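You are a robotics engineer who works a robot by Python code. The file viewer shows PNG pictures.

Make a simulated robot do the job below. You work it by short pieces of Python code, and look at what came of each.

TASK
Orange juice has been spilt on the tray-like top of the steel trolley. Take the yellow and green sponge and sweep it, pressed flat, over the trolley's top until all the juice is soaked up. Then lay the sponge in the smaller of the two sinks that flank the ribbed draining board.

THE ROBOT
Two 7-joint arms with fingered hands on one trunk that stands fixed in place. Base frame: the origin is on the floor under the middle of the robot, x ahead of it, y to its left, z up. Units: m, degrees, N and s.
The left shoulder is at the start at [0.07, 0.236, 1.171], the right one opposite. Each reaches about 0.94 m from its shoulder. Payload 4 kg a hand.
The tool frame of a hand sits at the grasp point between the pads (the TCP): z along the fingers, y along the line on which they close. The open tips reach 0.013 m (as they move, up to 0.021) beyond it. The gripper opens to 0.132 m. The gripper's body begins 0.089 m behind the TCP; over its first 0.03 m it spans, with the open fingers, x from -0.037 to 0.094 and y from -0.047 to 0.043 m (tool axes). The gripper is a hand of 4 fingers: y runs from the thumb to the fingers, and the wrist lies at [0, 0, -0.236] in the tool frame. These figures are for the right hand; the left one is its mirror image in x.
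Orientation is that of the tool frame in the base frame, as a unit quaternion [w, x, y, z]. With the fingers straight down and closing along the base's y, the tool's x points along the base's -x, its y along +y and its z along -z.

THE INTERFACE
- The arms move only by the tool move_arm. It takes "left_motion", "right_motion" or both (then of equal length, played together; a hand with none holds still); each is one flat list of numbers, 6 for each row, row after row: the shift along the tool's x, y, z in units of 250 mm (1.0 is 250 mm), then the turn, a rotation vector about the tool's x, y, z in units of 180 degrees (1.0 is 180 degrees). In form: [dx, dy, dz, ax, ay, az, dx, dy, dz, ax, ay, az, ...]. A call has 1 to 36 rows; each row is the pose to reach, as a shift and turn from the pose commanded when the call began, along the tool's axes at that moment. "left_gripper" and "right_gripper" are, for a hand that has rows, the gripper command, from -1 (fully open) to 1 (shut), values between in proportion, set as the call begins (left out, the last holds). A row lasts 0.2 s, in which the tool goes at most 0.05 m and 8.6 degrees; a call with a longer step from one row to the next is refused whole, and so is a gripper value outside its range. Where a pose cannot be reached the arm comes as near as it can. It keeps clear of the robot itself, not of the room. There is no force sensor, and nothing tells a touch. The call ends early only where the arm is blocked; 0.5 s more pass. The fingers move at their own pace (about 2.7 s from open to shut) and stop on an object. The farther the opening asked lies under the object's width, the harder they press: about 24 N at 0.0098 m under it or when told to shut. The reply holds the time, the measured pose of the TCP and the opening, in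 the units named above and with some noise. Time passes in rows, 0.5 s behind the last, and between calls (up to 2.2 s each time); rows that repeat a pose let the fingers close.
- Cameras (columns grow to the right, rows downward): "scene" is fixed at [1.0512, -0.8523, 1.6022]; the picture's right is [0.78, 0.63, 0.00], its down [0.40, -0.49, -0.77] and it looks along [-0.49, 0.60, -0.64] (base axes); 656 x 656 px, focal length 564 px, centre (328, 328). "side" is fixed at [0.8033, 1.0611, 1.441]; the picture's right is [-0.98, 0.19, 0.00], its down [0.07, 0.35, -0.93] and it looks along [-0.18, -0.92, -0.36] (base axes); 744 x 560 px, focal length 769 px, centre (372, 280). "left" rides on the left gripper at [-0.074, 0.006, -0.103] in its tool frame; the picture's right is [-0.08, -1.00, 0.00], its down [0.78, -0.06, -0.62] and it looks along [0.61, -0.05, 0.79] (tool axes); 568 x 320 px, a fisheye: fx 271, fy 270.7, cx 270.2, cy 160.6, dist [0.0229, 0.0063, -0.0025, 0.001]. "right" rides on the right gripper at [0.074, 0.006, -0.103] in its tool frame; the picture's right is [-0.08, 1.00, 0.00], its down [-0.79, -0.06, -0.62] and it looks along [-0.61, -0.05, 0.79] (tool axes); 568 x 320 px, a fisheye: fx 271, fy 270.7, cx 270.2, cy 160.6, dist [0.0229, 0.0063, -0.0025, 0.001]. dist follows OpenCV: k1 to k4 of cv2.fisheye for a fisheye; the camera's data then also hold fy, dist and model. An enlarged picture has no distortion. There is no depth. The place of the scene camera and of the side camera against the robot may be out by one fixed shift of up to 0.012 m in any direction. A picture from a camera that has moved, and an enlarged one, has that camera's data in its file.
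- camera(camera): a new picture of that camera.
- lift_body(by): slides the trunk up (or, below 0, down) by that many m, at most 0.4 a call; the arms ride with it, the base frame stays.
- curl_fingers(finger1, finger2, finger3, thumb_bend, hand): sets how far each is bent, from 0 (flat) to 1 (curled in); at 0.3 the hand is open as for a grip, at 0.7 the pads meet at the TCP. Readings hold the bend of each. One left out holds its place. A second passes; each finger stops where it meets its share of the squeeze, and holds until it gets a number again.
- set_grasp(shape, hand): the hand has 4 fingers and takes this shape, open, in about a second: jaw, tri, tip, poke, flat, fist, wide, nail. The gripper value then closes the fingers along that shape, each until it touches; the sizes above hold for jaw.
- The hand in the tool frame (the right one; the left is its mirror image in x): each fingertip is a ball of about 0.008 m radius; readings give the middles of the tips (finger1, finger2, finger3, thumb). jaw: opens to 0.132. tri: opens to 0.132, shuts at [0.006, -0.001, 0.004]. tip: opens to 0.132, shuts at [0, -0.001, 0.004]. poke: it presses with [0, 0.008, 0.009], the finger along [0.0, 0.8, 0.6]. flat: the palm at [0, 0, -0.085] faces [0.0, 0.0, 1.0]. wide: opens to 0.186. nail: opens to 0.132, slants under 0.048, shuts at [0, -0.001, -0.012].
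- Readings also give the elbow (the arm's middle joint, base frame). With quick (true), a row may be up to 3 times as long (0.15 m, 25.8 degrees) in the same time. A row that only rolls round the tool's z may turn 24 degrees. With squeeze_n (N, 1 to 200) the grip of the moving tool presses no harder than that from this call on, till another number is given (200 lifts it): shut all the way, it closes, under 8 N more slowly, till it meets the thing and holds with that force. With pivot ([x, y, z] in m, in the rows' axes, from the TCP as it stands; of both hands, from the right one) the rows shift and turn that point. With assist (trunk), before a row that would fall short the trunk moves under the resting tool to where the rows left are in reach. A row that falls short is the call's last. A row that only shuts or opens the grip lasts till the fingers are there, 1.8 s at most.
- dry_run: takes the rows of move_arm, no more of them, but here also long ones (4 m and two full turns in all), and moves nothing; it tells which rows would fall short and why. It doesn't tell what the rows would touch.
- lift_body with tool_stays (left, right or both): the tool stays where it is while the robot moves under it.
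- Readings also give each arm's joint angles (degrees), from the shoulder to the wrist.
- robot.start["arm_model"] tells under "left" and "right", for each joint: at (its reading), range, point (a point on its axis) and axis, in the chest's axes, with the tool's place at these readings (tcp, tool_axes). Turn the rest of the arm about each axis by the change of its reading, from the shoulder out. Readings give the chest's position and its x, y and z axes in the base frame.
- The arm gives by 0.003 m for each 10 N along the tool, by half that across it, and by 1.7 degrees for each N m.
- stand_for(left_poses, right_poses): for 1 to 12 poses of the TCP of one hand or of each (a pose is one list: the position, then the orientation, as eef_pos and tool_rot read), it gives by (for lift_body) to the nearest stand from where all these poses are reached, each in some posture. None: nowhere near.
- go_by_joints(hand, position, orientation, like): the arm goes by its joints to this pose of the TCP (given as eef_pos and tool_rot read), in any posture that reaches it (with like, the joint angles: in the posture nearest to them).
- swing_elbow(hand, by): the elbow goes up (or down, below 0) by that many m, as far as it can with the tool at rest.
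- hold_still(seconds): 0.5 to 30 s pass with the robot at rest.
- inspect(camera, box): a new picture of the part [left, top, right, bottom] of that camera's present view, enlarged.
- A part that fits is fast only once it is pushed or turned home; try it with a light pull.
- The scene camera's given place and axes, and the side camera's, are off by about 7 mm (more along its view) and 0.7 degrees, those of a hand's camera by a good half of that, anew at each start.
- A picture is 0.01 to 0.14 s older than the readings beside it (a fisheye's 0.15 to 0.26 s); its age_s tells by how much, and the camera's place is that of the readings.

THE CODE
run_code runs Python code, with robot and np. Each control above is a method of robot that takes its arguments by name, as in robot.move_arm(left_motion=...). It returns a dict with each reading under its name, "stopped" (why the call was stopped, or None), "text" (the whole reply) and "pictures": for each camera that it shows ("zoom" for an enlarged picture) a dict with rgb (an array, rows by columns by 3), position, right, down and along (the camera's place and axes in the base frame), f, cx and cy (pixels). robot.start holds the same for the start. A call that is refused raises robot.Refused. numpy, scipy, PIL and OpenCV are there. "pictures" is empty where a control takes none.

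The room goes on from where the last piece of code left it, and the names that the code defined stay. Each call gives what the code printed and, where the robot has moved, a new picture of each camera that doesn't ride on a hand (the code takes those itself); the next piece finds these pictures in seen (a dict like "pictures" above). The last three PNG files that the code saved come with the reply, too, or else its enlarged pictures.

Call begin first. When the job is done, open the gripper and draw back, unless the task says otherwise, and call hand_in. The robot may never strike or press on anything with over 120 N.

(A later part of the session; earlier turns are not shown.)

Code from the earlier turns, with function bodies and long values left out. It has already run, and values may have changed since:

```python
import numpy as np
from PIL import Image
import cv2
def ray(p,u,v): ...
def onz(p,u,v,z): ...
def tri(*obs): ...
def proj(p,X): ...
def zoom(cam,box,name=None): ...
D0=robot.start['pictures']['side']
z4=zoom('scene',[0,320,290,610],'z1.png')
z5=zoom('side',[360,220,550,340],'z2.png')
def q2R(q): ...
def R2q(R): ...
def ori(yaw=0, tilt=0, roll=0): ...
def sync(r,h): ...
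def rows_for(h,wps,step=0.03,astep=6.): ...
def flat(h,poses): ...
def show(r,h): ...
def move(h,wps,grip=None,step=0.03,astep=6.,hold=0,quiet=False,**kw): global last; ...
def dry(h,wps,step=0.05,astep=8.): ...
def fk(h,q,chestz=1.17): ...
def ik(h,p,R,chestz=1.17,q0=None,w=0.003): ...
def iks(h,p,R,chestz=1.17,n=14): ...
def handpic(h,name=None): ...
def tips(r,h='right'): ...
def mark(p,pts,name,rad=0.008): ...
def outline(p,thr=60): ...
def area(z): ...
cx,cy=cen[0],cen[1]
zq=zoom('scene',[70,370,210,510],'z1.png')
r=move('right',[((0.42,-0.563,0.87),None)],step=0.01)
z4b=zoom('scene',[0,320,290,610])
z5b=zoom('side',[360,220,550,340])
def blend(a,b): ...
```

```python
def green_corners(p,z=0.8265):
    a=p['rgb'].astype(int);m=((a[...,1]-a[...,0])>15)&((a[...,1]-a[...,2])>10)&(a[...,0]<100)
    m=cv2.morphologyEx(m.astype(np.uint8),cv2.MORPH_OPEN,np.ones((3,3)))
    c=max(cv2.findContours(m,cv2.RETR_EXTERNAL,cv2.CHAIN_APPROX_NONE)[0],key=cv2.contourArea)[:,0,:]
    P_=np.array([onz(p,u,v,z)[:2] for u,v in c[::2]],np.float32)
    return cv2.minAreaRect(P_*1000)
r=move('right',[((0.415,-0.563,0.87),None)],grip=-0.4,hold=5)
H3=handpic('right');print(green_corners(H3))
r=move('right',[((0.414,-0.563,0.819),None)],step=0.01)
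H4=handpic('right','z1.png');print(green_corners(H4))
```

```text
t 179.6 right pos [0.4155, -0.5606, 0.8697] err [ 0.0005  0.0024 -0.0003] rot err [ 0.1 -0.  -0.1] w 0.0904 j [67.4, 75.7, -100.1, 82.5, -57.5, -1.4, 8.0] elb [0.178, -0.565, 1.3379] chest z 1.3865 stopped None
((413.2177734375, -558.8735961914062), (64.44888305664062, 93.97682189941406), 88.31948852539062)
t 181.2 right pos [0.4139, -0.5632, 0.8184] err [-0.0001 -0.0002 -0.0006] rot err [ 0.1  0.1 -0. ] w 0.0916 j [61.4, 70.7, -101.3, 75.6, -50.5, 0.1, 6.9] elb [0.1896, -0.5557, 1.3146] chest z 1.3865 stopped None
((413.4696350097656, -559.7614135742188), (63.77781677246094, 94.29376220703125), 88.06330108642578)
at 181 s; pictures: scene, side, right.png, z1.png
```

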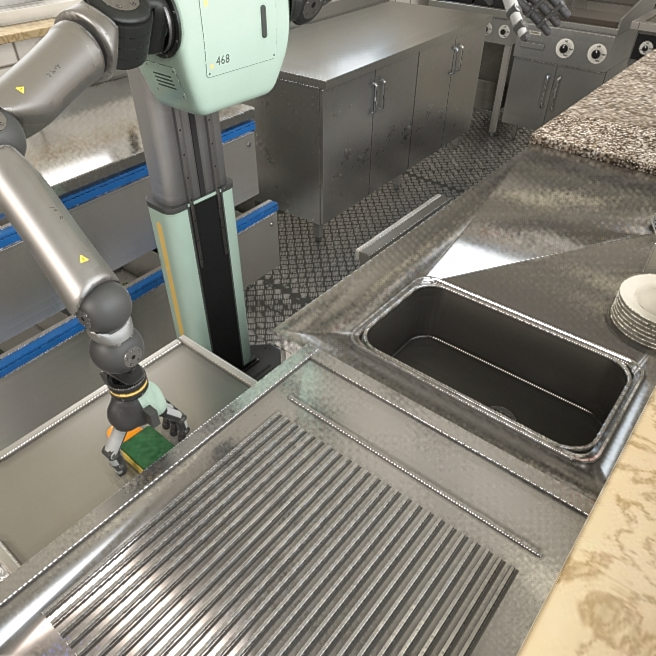

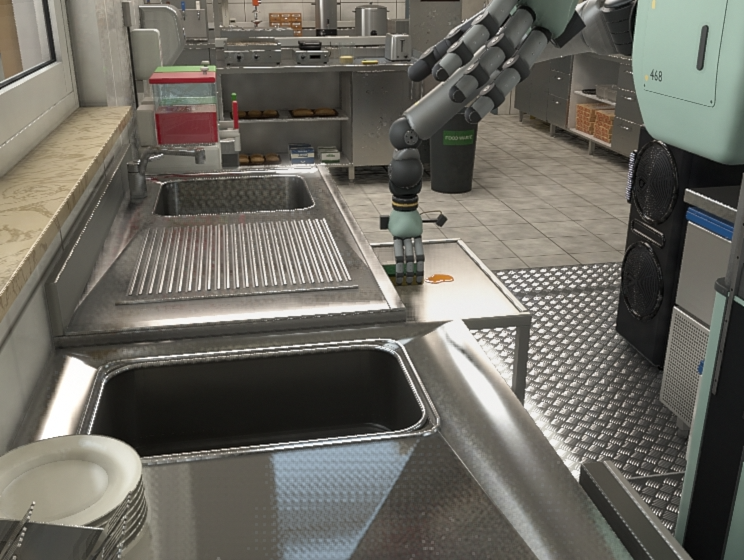

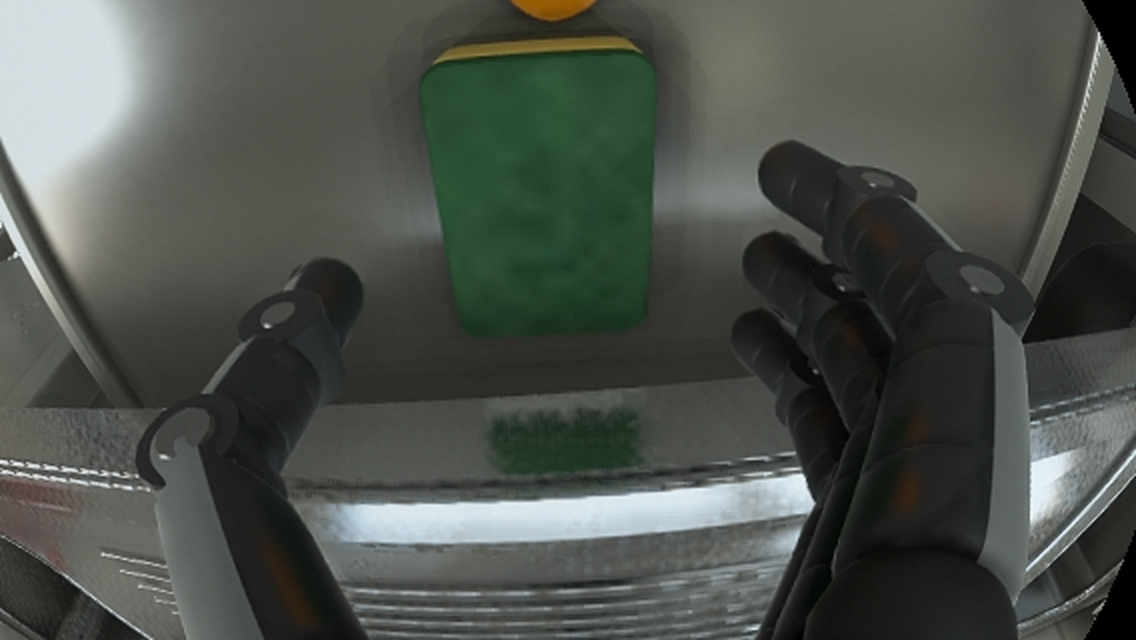

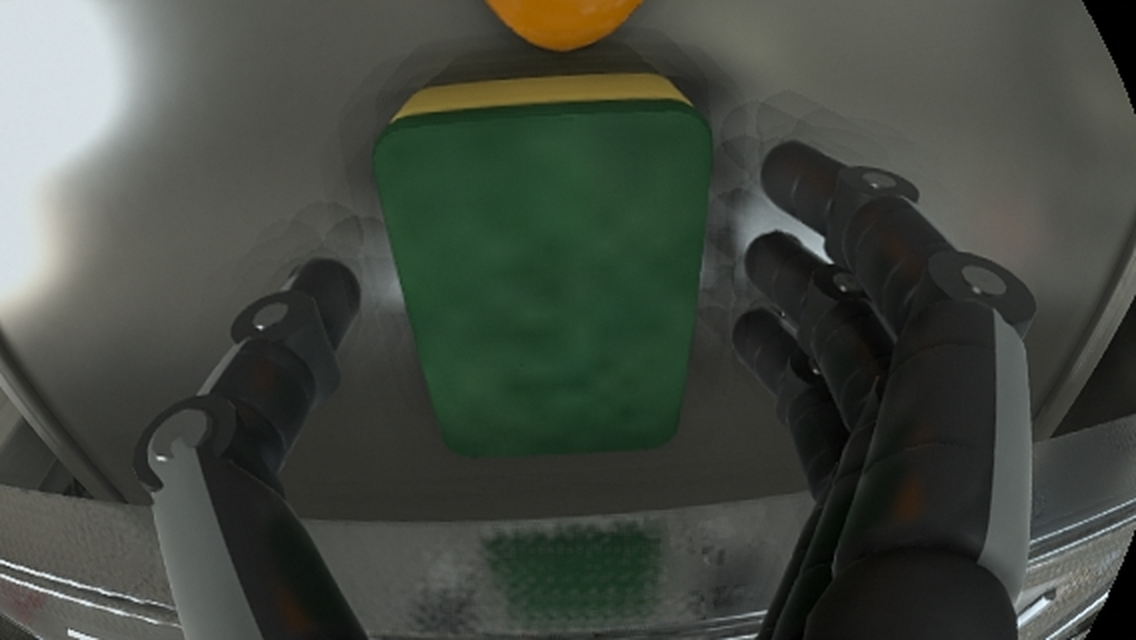

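```python
r=move('right',[((0.419,-0.561,0.819),ori(-2,0))])
r=move('right',[((0.419,-0.561,0.819),None)],grip=0.17,hold=6)
r=move('right',[((0.40,-0.562,0.817),None),((0.285,-0.562,0.817),None),((0.335,-0.562,0.817),None)],step=0.005)
zb=zoom('side',[395,240,485,308],'z2.png')
r=move('right',[((0.335,-0.46,0.817),None)],step=0.005)
zj3=zoom('scene',[70,350,210,490],'z1.png');print(area(zj3))
H3=handpic('right')
```

```text
t 181.9 right pos [0.4193, -0.5591, 0.8194] err [0.0003 0.0019 0.0004] rot err [ 0.   0.2 -0.1] w 0.0916 j [63.6, 69.7, -104.2, 75.1, -50.0, 0.7, 8.9] elb [0.1991, -0.5464, 1.3131] chest z 1.3883 stopped None
t 184.5 right pos [0.4195, -0.5606, 0.8194] err [0.0005 0.0004 0.0004] rot err [ 0.   0.1 -0.1] w 0.0492 j [63.6, 69.7, -104.1, 74.9, -50.0, 0.8, 8.8] elb [0.1991, -0.5464, 1.3131] chest z 1.3883 stopped None
t 192.6 right pos [0.3342, -0.5615, 0.8179] err [-0.0008  0.0005  0.0009] rot err [ 0.   0.2 -0.1] w 0.0492 j [56.7, 80.8, -102.7, 88.7, -44.3, -4.1, 8.9] elb [0.1375, -0.5704, 1.3354] chest z 1.388 stopped None
t 197.1 right pos [0.3359, -0.4585, 0.8174] err [0.0009 0.0015 0.0004] rot err [ 0.   0.1 -0.1] w 0.0498 j [60.4, 77.2, -106.5, 102.6, -46.3, -15.2, 22.4] elb [0.1593, -0.5664, 1.3274] chest z 1.3859 stopped None
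(14748, array([251.3, 162.7,  39.4]))
at 197 s; pictures: scene, side, z2.png, z1.png, right.png
```

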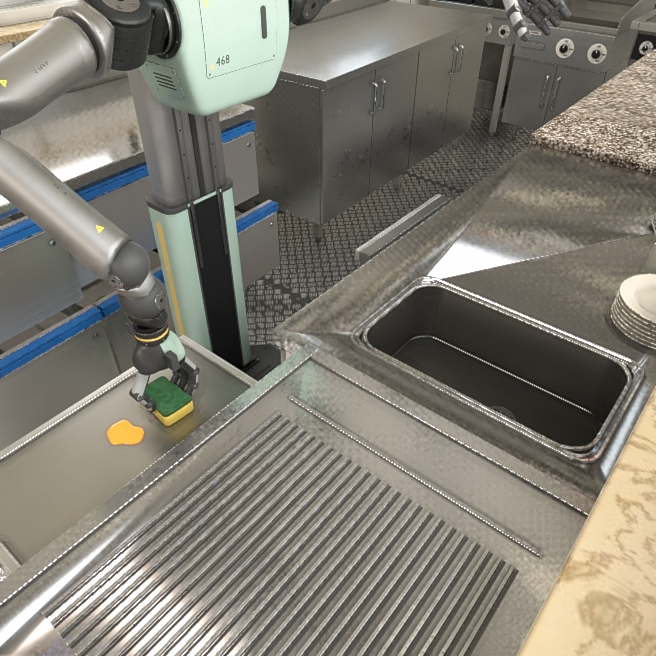

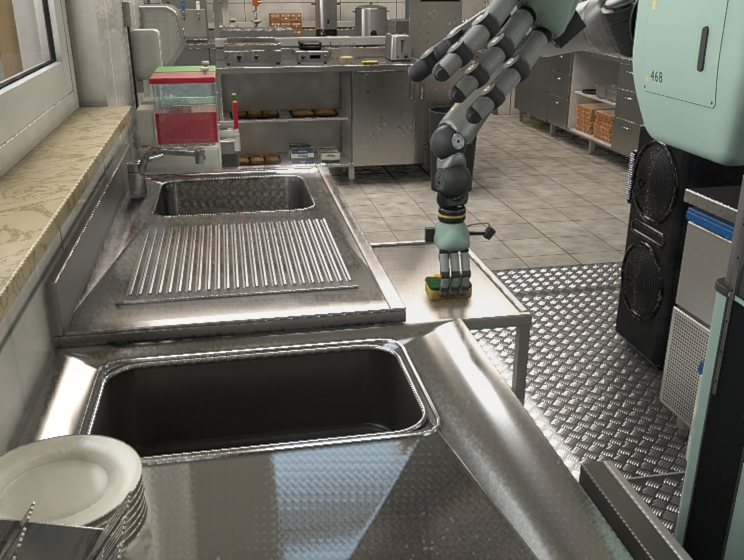

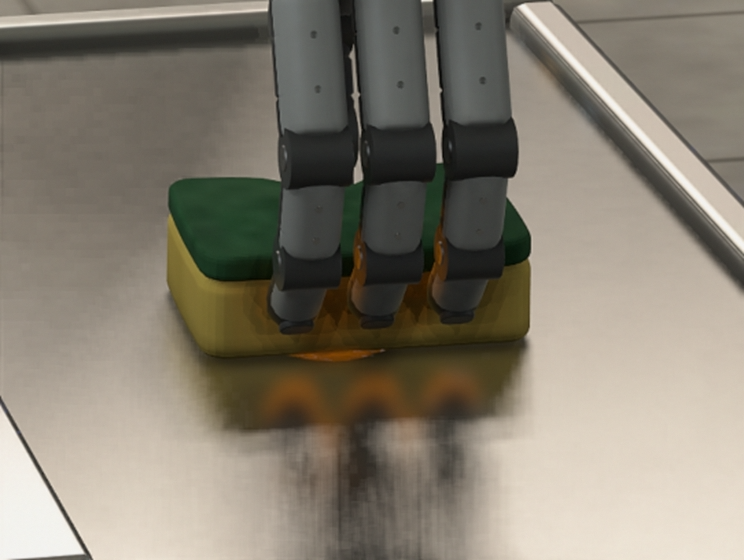

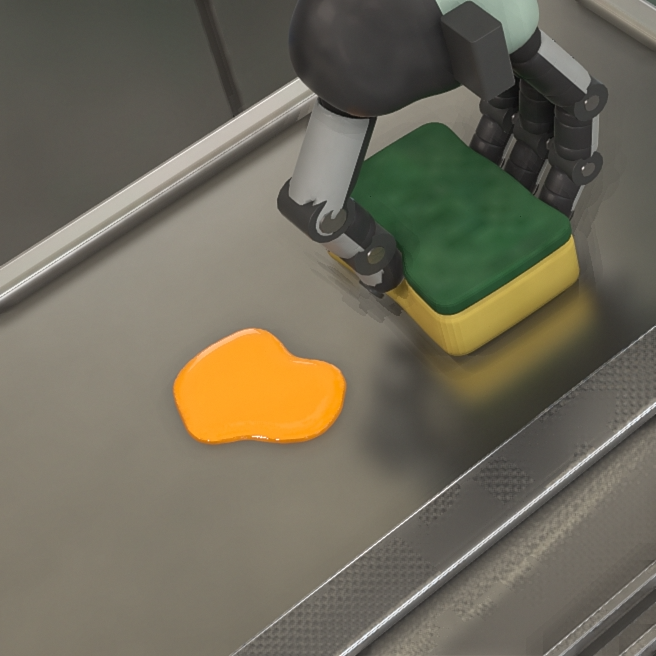

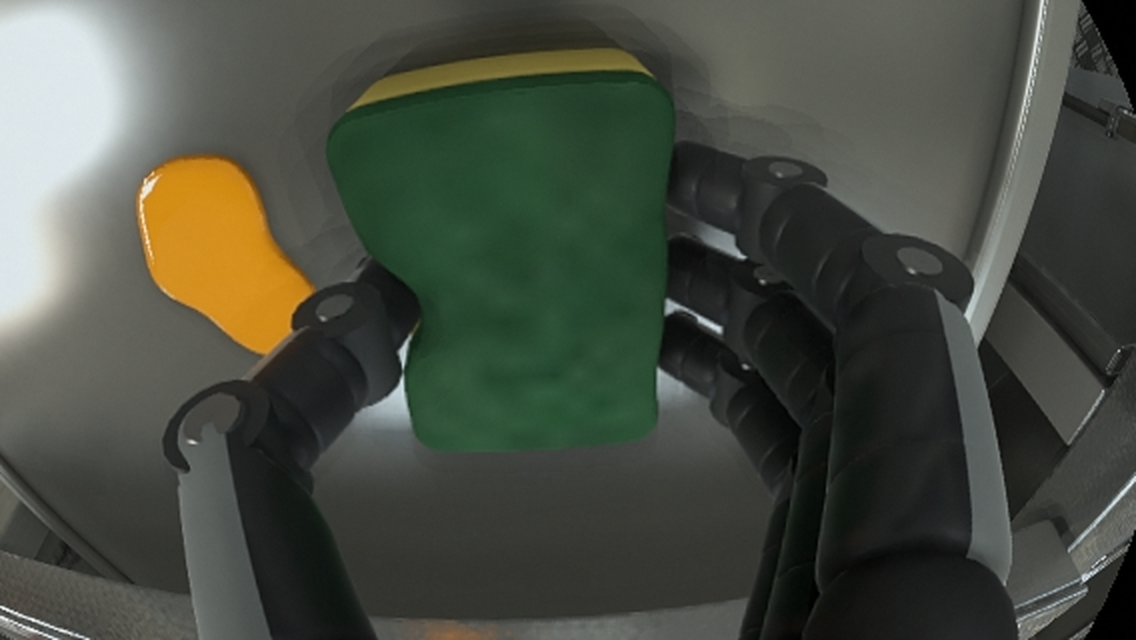

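```python
r=move('right',[((0.335,-0.46,0.817),None)],grip=0.32,hold=3)
wp=[((0.335,-0.46,0.88),None),((0.36,-0.42,0.98),ori(-2,0,0)),((0.38,-0.36,1.02),ori(-2,0,65))]
print(ori(-2,0,65)[:,2])
d=dry('right',wp)
if 'every row' in d['text']:
    r=move('right',wp,step=0.015,astep=5)
    u,v=proj(D0,np.array(r['right_eef_pos']))
    zb=zoom('side',[int(u-60),int(v-45),int(u+60),int(v+45)],'z2.png')
    zj3=zoom('scene',[85,395,165,475],'z1.png');print(area(zj3))
```

```text
t 198.5 right pos [0.3359, -0.4583, 0.8174] err [0.0009 0.0017 0.0004] rot err [ 0.   0.1 -0.1] w 0.0453 j [60.4, 77.2, -106.5, 102.6, -46.2, -15.1, 22.4] elb [0.1593, -0.5664, 1.3274] chest z 1.3859 stopped None
[ 0.03162969  0.90575569 -0.42261826]
14 every row is in reach
right fingertips at the last pose, as now bent (base frame): [[0.357, -0.342, 1.043], [0.38, -0.343, 1.043], [0.403, -0.344, 1.043], [0.379, -0.371, 0.986]]
t 204.3 right pos [0.3811, -0.36, 1.02] err [0.0011 0.     0.    ] rot err [-0.   0.2  0.1] w 0.0457 j [61.5, 85.5, -95.6, 91.9, -42.0, 60.9, 15.5] elb [0.1195, -0.5796, 1.3559] chest z 1.3859 stopped None
(45498, array([251.6, 163.1,  39.1]))
at 204 s; pictures: scene, side, z2.png, z1.png
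```

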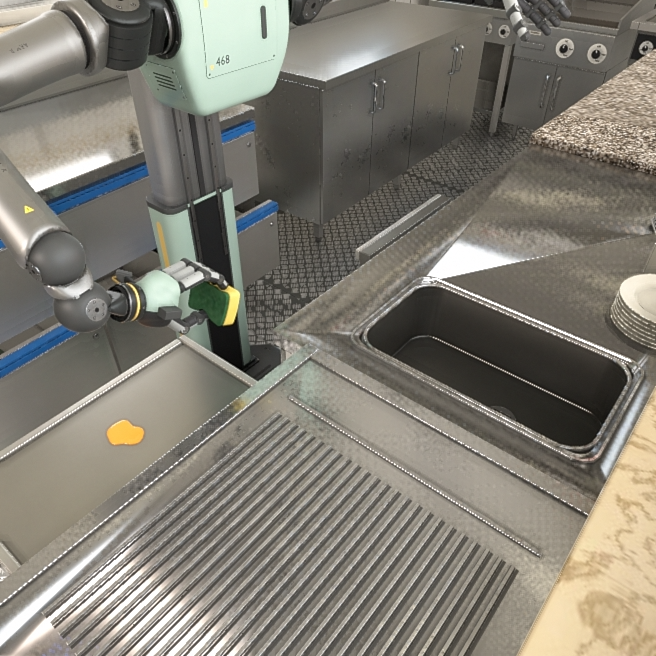

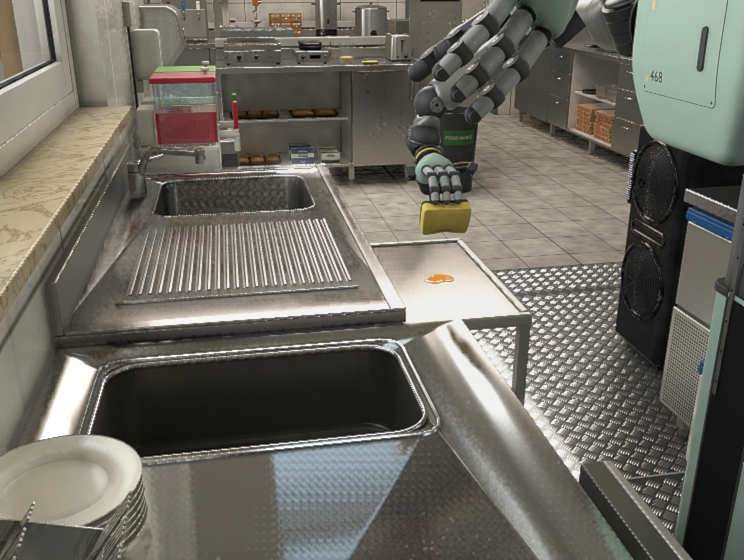

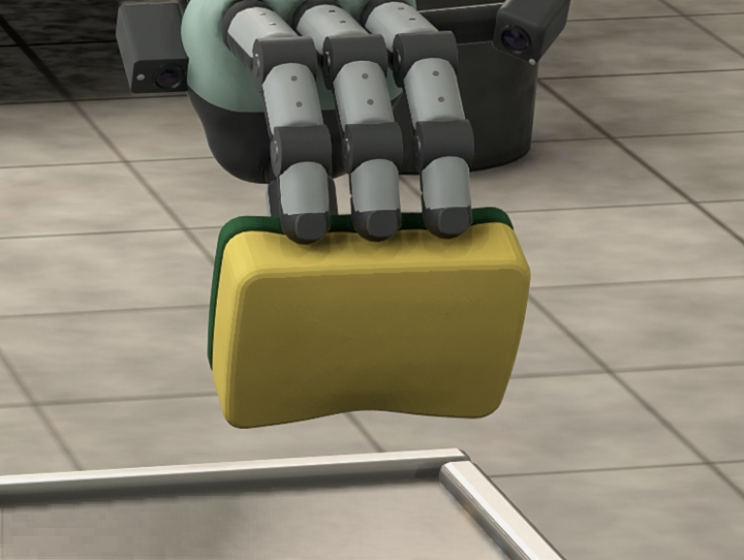

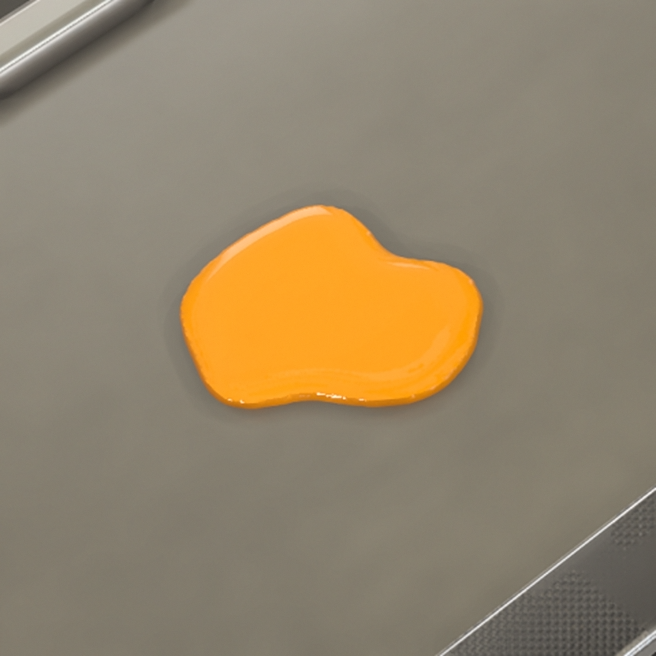

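```python
def chk(tag):
    z=zoom('scene',[85,395,165,475]);print(tag,area(z));return z
r=move('right',[((0.36,-0.42,0.98),ori(-2,0,0)),((0.334,-0.56,0.87),None),((0.334,-0.56,0.83),None)],step=0.02,astep=6)
wp=[]
for i in range(4): wp+=[((0.334,-0.56,0.814),None),((0.334,-0.56,0.814),None),((0.334,-0.56,0.824),None)]
r=move('right',wp,step=0.003)
r=move('right',[((0.334,-0.56,0.835),None),((0.334,-0.455,0.835),None)],step=0.02)
a=chk('dab')
r=move('right',[((0.334,-0.455,0.8145),None)],step=0.006)
wp=[]
for i in range(4): wp+=[((0.334,-0.66,0.8145),None),((0.334,-0.455,0.8145),None)]
r=move('right',wp,step=0.042)
b=chk('fast')
Image.fromarray(np.hstack([a['rgb'],b['rgb']])).save('z1.png')
H3=handpic('right')
```

```text
t 209.2 right pos [0.3337, -0.5585, 0.8314] err [-0.0003  0.0015  0.0014] rot err [-0.2  0.  -0.2] w 0.0457 j [57.1, 82.2, -101.7, 91.0, -45.6, -5.2, 9.4] elb [0.1319, -0.5739, 1.3472] chest z 1.3901 stopped None
t 217.3 right pos [0.3358, -0.5594, 0.8225] err [ 0.0018  0.0006 -0.0015] rot err [-0.2  0.  -0.2] w 0.0456 j [55.2, 81.4, -100.6, 90.0, -44.8, -5.1, 9.2] elb [0.137, -0.5745, 1.3398] chest z 1.3901 stopped None
t 219.8 right pos [0.3332, -0.454, 0.8349] err [-0.0008  0.001  -0.0001] rot err [-0.2  0.  -0.2] w 0.0456 j [54.4, 78.9, -97.7, 105.4, -49.5, -16.9, 22.9] elb [0.1464, -0.5686, 1.335] chest z 1.3901 stopped None
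dab (45489, array([251.5, 162.8,  38.7]))
t 221.0 right pos [0.3341, -0.454, 0.8165] err [0.0001 0.001  0.002 ] rot err [-0.2 -0.1 -0.2] w 0.0456 j [56.8, 76.7, -103.1, 102.7, -46.2, -16.5, 22.5] elb [0.1555, -0.5696, 1.3252] chest z 1.3905 stopped None
t 229.9 right pos [0.3323, -0.4542, 0.8159] err [-0.0017  0.0008  0.0014] rot err [-0.5  0.  -0.1] w 0.0461 j [55.0, 76.8, -101.5, 102.7, -46.1, -16.9, 22.2] elb [0.1589, -0.5655, 1.325] chest z 1.3917 stopped None
fast (45485, array([251.6, 163.4,  39.2]))
at 230 s; pictures: scene, side, z1.png, right.png
```

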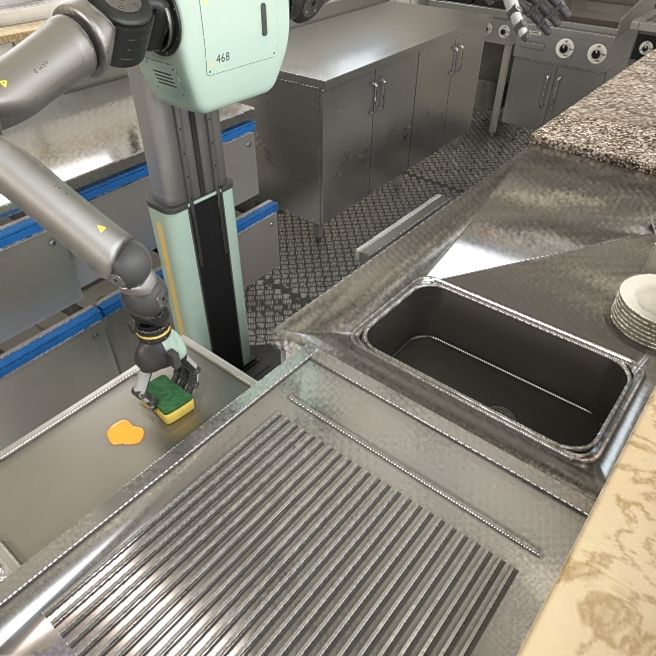

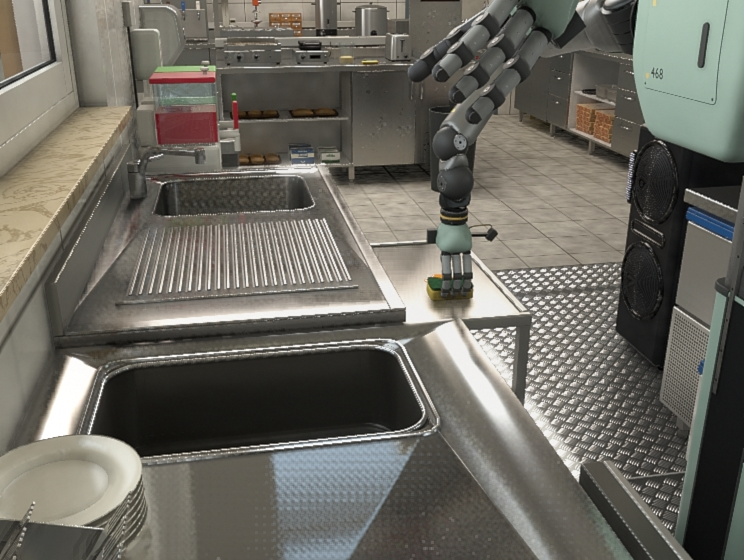

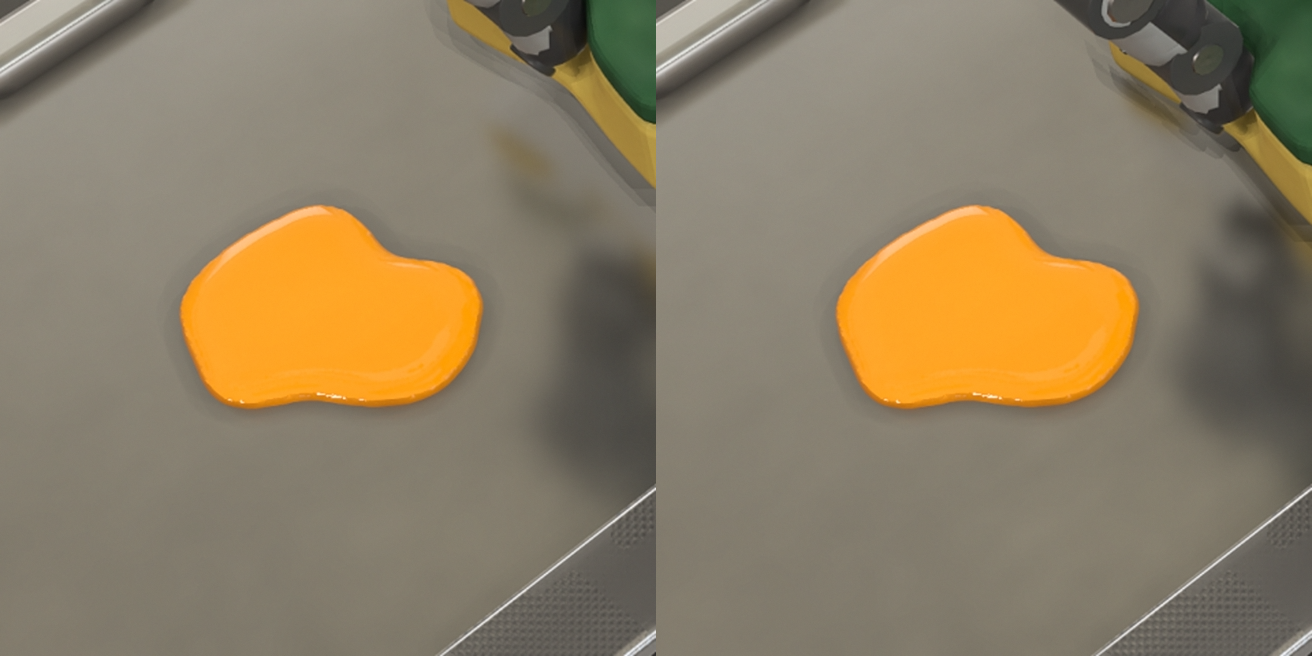

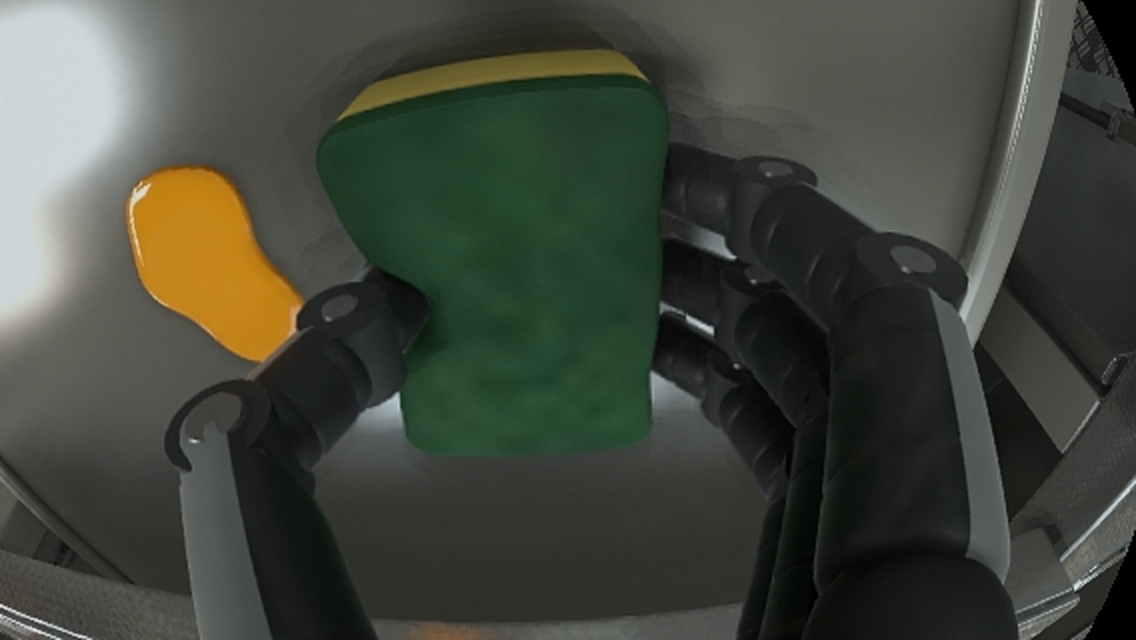

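```python
zz=0.8148
wp=[((0.334,-0.40,zz),None)]
for x0,x1 in [(0.28,0.31),(0.36,0.40)]:
    wp+=[((x0,-0.40,zz),None),((x0,-0.72,zz),None),((x1,-0.72,zz),None),((x1,-0.40,zz),None)]
wp+=[((0.334,-0.42,zz),None)]
r=move('right',wp,step=0.014)
a=chk('raster')
r=move('right',[((0.334,-0.42,0.86),None),((0.30,-0.45,0.95),None)],step=0.02)
z4b=zoom('scene',[0,320,290,610],'z1.png');z5b=zoom('side',[360,220,550,340],'z2.png')
H3=handpic('right')
```

```text
t 254.8 right pos [0.3331, -0.4201, 0.8144] err [-0.0009 -0.0001 -0.0004] rot err [-0.1 -0.2  0.1] w 0.0458 j [54.4, 74.3, -100.5, 105.8, -47.6, -20.3, 26.6] elb [0.1655, -0.5634, 1.314] chest z 1.3899 stopped None
raster (45497, array([251.6, 164.2,  40.1]))
t 256.9 right pos [0.3005, -0.4506, 0.9509] err [ 0.0005 -0.0006  0.0009] rot err [-0.1 -0.1  0.1] w 0.0458 j [62.5, 93.2, -90.6, 124.5, -65.4, -14.3, 30.1] elb [0.0798, -0.5833, 1.3835] chest z 1.3901 stopped None
at 257 s; pictures: scene, side, z1.png, z2.png, right.png
```

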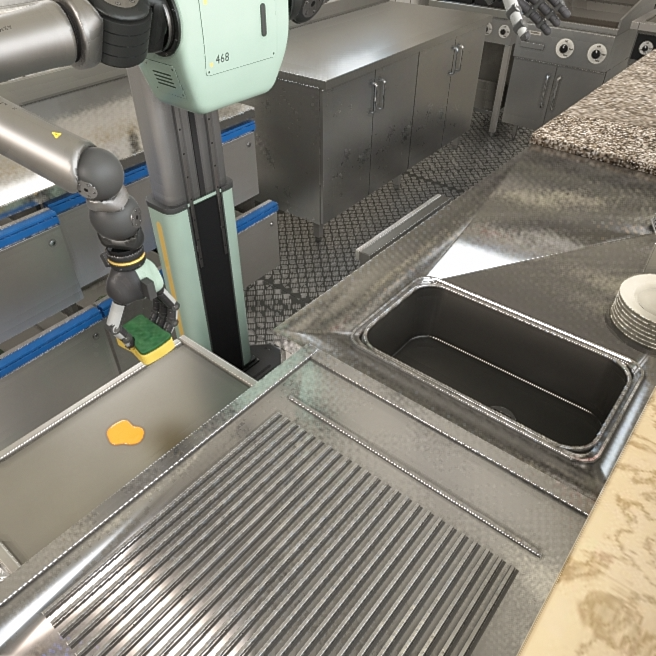

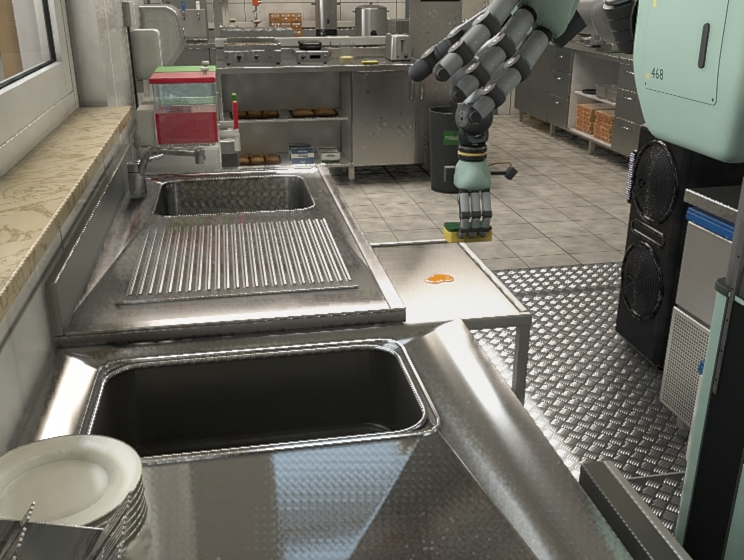

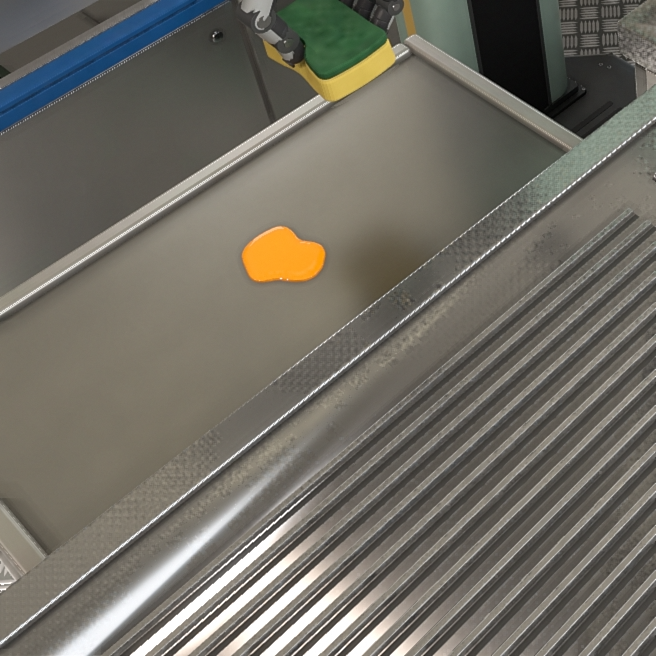

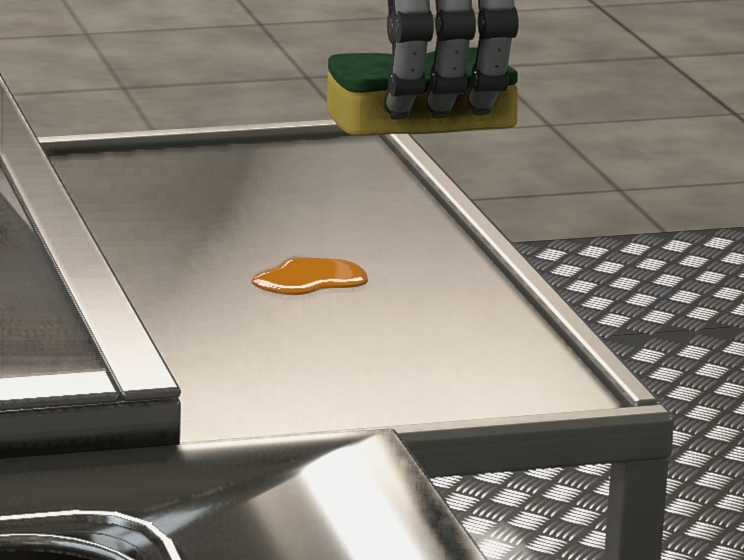

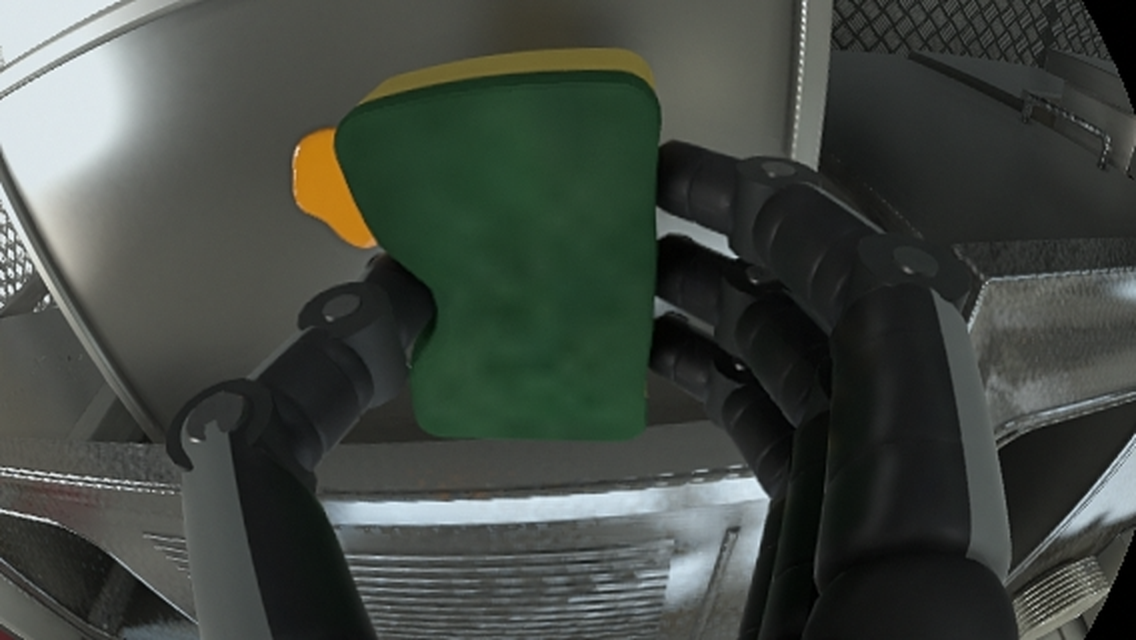

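```python
r=move('right',[((0.334,-0.46,0.86),None),((0.334,-0.46,0.8195),None)],step=0.012)
r=move('right',[((0.334,-0.46,0.8195),None)],grip=-0.3,hold=4)
H4=handpic('right','z1.png');g=green_corners(H4);print(g)
gx,gy=g[0][0]/1000+0.006,g[0][1]/1000-0.002
r=move('right',[((gx,gy,0.822),ori(-2,0))],hold=1)
r=move('right',[((gx,gy,0.822),None)],grip=0.46,hold=8)
r=move('right',[((gx,gy,0.835),None),((0.334,-0.56,0.835),None)],step=0.015)
for z in (0.818,0.815,0.8125):
    r=move('right',[((0.334,-0.56,z),None)],step=0.005,hold=1)
    r=move('right',[((0.29,-0.56,z),None),((0.38,-0.56,z),None),((0.29,-0.56,z),None),((0.334,-0.56,z),None)],step=0.01)
    zb=zoom('side',[395,240,485,308],'z2.png')
    r=move('right',[((0.334,-0.56,0.835),None),((0.334,-0.45,0.835),None)],step=0.02,quiet=True)
    a=chk(z)
    if area(a)[0]<44000: break
    if z>0.813: r=move('right',[((0.334,-0.56,0.835),None)],step=0.02,quiet=True)
H3=handpic('right')
```

```text
t 259.9 right pos [0.3337, -0.4586, 0.8193] err [-0.0003  0.0014 -0.0002] rot err [-0.1  0.1 -0.1] w 0.0458 j [53.2, 77.2, -98.8, 102.0, -46.8, -16.2, 21.1] elb [0.1546, -0.5711, 1.3244] chest z 1.3933 stopped None
t 261.6 right pos [0.3339, -0.4585, 0.819] err [-0.0001  0.0015 -0.0005] rot err [-0.1  0.  -0.1] w 0.083 j [53.2, 77.2, -98.8, 102.0, -46.7, -16.1, 21.1] elb [0.1546, -0.5711, 1.3244] chest z 1.3932 stopped None
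((326.62066650390625, -459.73779296875), (63.42869567871094, 94.18350982666016), 87.5768051147461)
t 262.3 right pos [0.3315, -0.461, 0.8202] err [-0.0011  0.0007 -0.0018] rot err [-0.1  0.  -0.1] w 0.083 j [53.2, 77.7, -98.8, 102.3, -46.8, -16.0, 20.9] elb [0.1505, -0.5696, 1.3238] chest z 1.3932 stopped None
t 265.0 right pos [0.3323, -0.4612, 0.8207] err [-0.0003  0.0005 -0.0013] rot err [-0.1  0.  -0.1] w 0.0366 j [53.3, 77.8, -98.7, 102.4, -46.9, -16.1, 21.0] elb [0.1504, -0.5685, 1.3269] chest z 1.3932 stopped None
t 267.2 right pos [0.3346, -0.5609, 0.8355] err [ 0.0006 -0.0009  0.0005] rot err [ 0.   0.  -0.1] w 0.037 j [52.9, 82.7, -96.4, 90.9, -46.6, -5.1, 8.5] elb [0.1264, -0.576, 1.3449] chest z 1.3932 stopped None
t 268.3 right pos [0.3344, -0.5605, 0.8189] err [ 0.0004 -0.0005  0.0009] rot err [-0.2  0.  -0.1] w 0.0376 j [51.4, 80.9, -97.0, 88.9, -44.6, -5.0, 8.4] elb [0.1365, -0.5736, 1.3398] chest z 1.3933 stopped None
t 274.3 right pos [0.3329, -0.5597, 0.8189] err [-0.0011  0.0003  0.0009] rot err [-0.2  0.  -0.1] w 0.0378 j [54.3, 81.1, -100.0, 89.4, -44.6, -4.9, 8.9] elb [0.1365, -0.5736, 1.3398] chest z 1.3895 stopped None
0.818 (45494, array([251.6, 163.7,  39.5]))
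t 279.1 right pos [0.335, -0.5593, 0.8174] err [0.001  0.0007 0.0024] rot err [-0.2 -0.2 -0.1] w 0.0374 j [52.1, 80.5, -98.3, 88.7, -43.9, -5.1, 8.6] elb [0.1365, -0.5726, 1.3358] chest z 1.3929 stopped None
t 285.0 right pos [0.333, -0.56, 0.8156] err [-0.001   0.      0.0006] rot err [-0.2  0.  -0.2] w 0.0374 j [54.4, 80.7, -100.5, 88.8, -44.1, -4.7, 8.8] elb [0.1365, -0.5726, 1.3358] chest z 1.3896 stopped None
0.815 (45482, array([251.6, 163.5,  39.3]))
t 290.2 right pos [0.3334, -0.5592, 0.8156] err [-0.0006  0.0008  0.0031] rot err [-0.1 -0.1  0.1] w 0.0373 j [55.0, 80.9, -101.1, 89.2, -44.0, -4.8, 9.0] elb [0.1397, -0.5754, 1.3344] chest z 1.3875 stopped None
t 296.2 right pos [0.3329, -0.5587, 0.8144] err [-0.0011  0.0013  0.0019] rot err [-0.1  0.3 -0.2] w 0.0373 j [52.3, 80.3, -98.7, 88.4, -43.9, -5.0, 8.6] elb [0.1349, -0.5729, 1.3336] chest z 1.3902 stopped None
0.8125 (45484, array([251.5, 163.1,  38.9]))
at 299 s; pictures: scene, side, z1.png, z2.png, right.png
```

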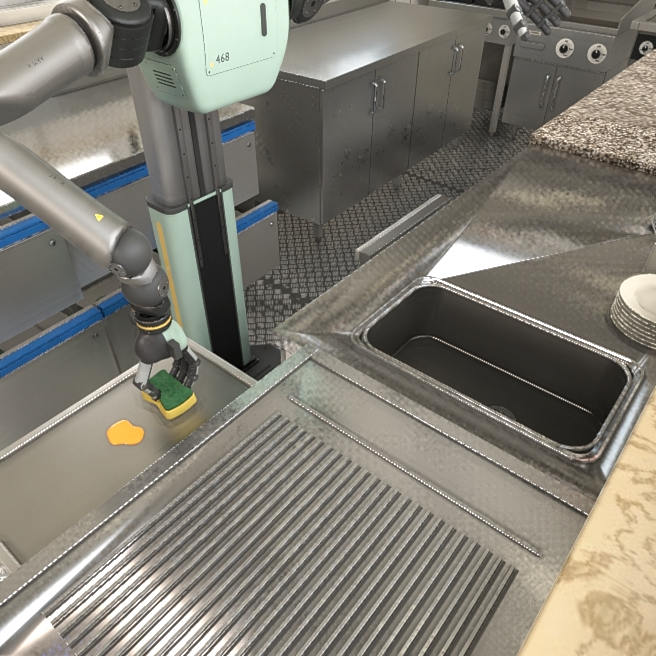

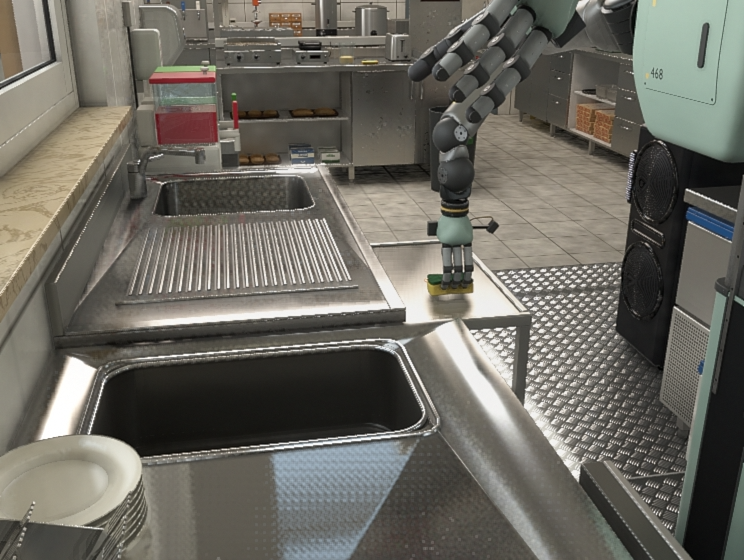

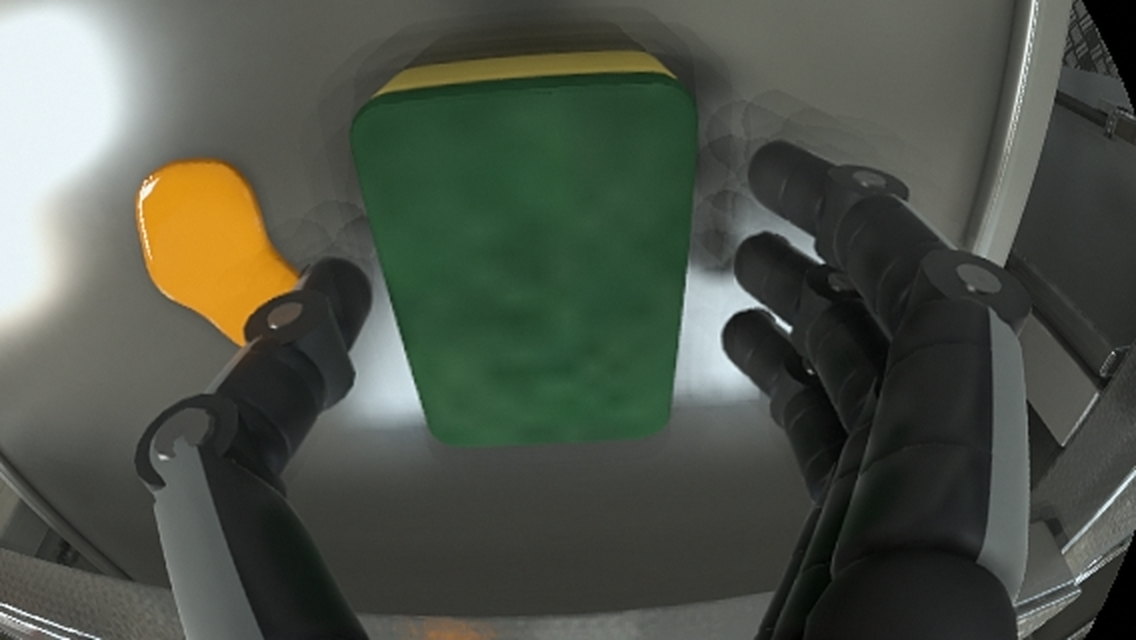

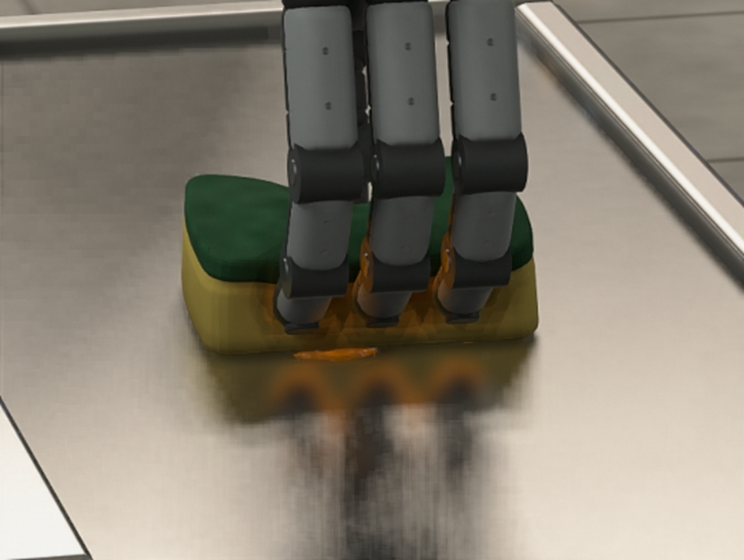

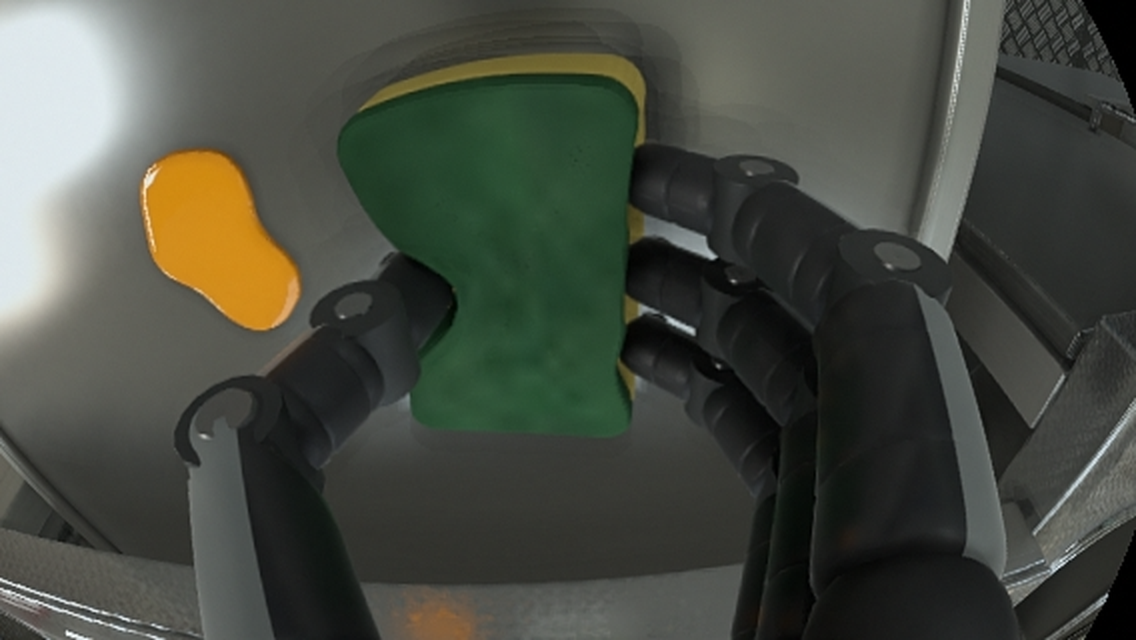

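```python
r=move('right',[((0.334,-0.56,0.835),None),((0.334,-0.56,0.820),None)],step=0.015)
r=move('right',[((0.334,-0.56,0.820),None)],grip=0.27,hold=3)
r=move('right',[((0.334,-0.56,0.8145),None)],step=0.004)
r=robot.hold_still(seconds=20)
wp=[((0.334+0.018*np.sin(t),-0.56+0.018*np.cos(t),0.8145),None) for t in np.arange(0,2*np.pi*7,2*np.pi/30)]
r=move('right',wp,step=0.005)
r=move('right',[((0.334,-0.45,0.8145),None)],step=0.01)
a=chk('soak');Image.fromarray(a['rgb']).save('z1.png')
H3=handpic('right')
```

```text
t 300.9 right pos [0.3347, -0.5596, 0.8209] err [0.0007 0.0004 0.0009] rot err [-0.1  0.  -0.1] w 0.0374 j [53.7, 81.2, -99.0, 89.5, -44.8, -4.9, 8.7] elb [0.1352, -0.5726, 1.3365] chest z 1.3904 stopped None
t 302.6 right pos [0.3333, -0.56, 0.8197] err [-0.0007  0.     -0.0003] rot err [-0.1  0.  -0.1] w 0.0457 j [53.6, 81.3, -99.1, 89.6, -44.7, -5.0, 8.7] elb [0.1352, -0.5726, 1.3365] chest z 1.3903 stopped None
t 303.5 right pos [0.3349, -0.5609, 0.8167] err [ 0.0009 -0.0009  0.0022] rot err [-0.2  0.  -0.1] w 0.0482 j [53.1, 80.7, -99.2, 88.7, -44.0, -4.8, 8.6] elb [0.1346, -0.5735, 1.3341] chest z 1.3903 stopped None
t 367.9 right pos [0.3275, -0.5434, 0.8152] err [-0.0028 -0.001   0.0007] rot err [-0.2  0.1 -0.2] w 0.0476 j [49.8, 80.7, -96.1, 91.6, -44.2, -7.4, 10.3] elb [0.1342, -0.5736, 1.3356] chest z 1.3918 stopped None
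t 370.4 right pos [0.3342, -0.4497, 0.8154] err [0.0002 0.0003 0.0009] rot err [-0.2  0.  -0.2] w 0.0476 j [53.8, 76.3, -99.7, 102.7, -46.9, -17.2, 22.5] elb [0.158, -0.5669, 1.3242] chest z 1.3926 stopped None
soak (45491, array([251.6, 163.4,  39.3]))
at 370 s; pictures: scene, side, z1.png, right.png
```

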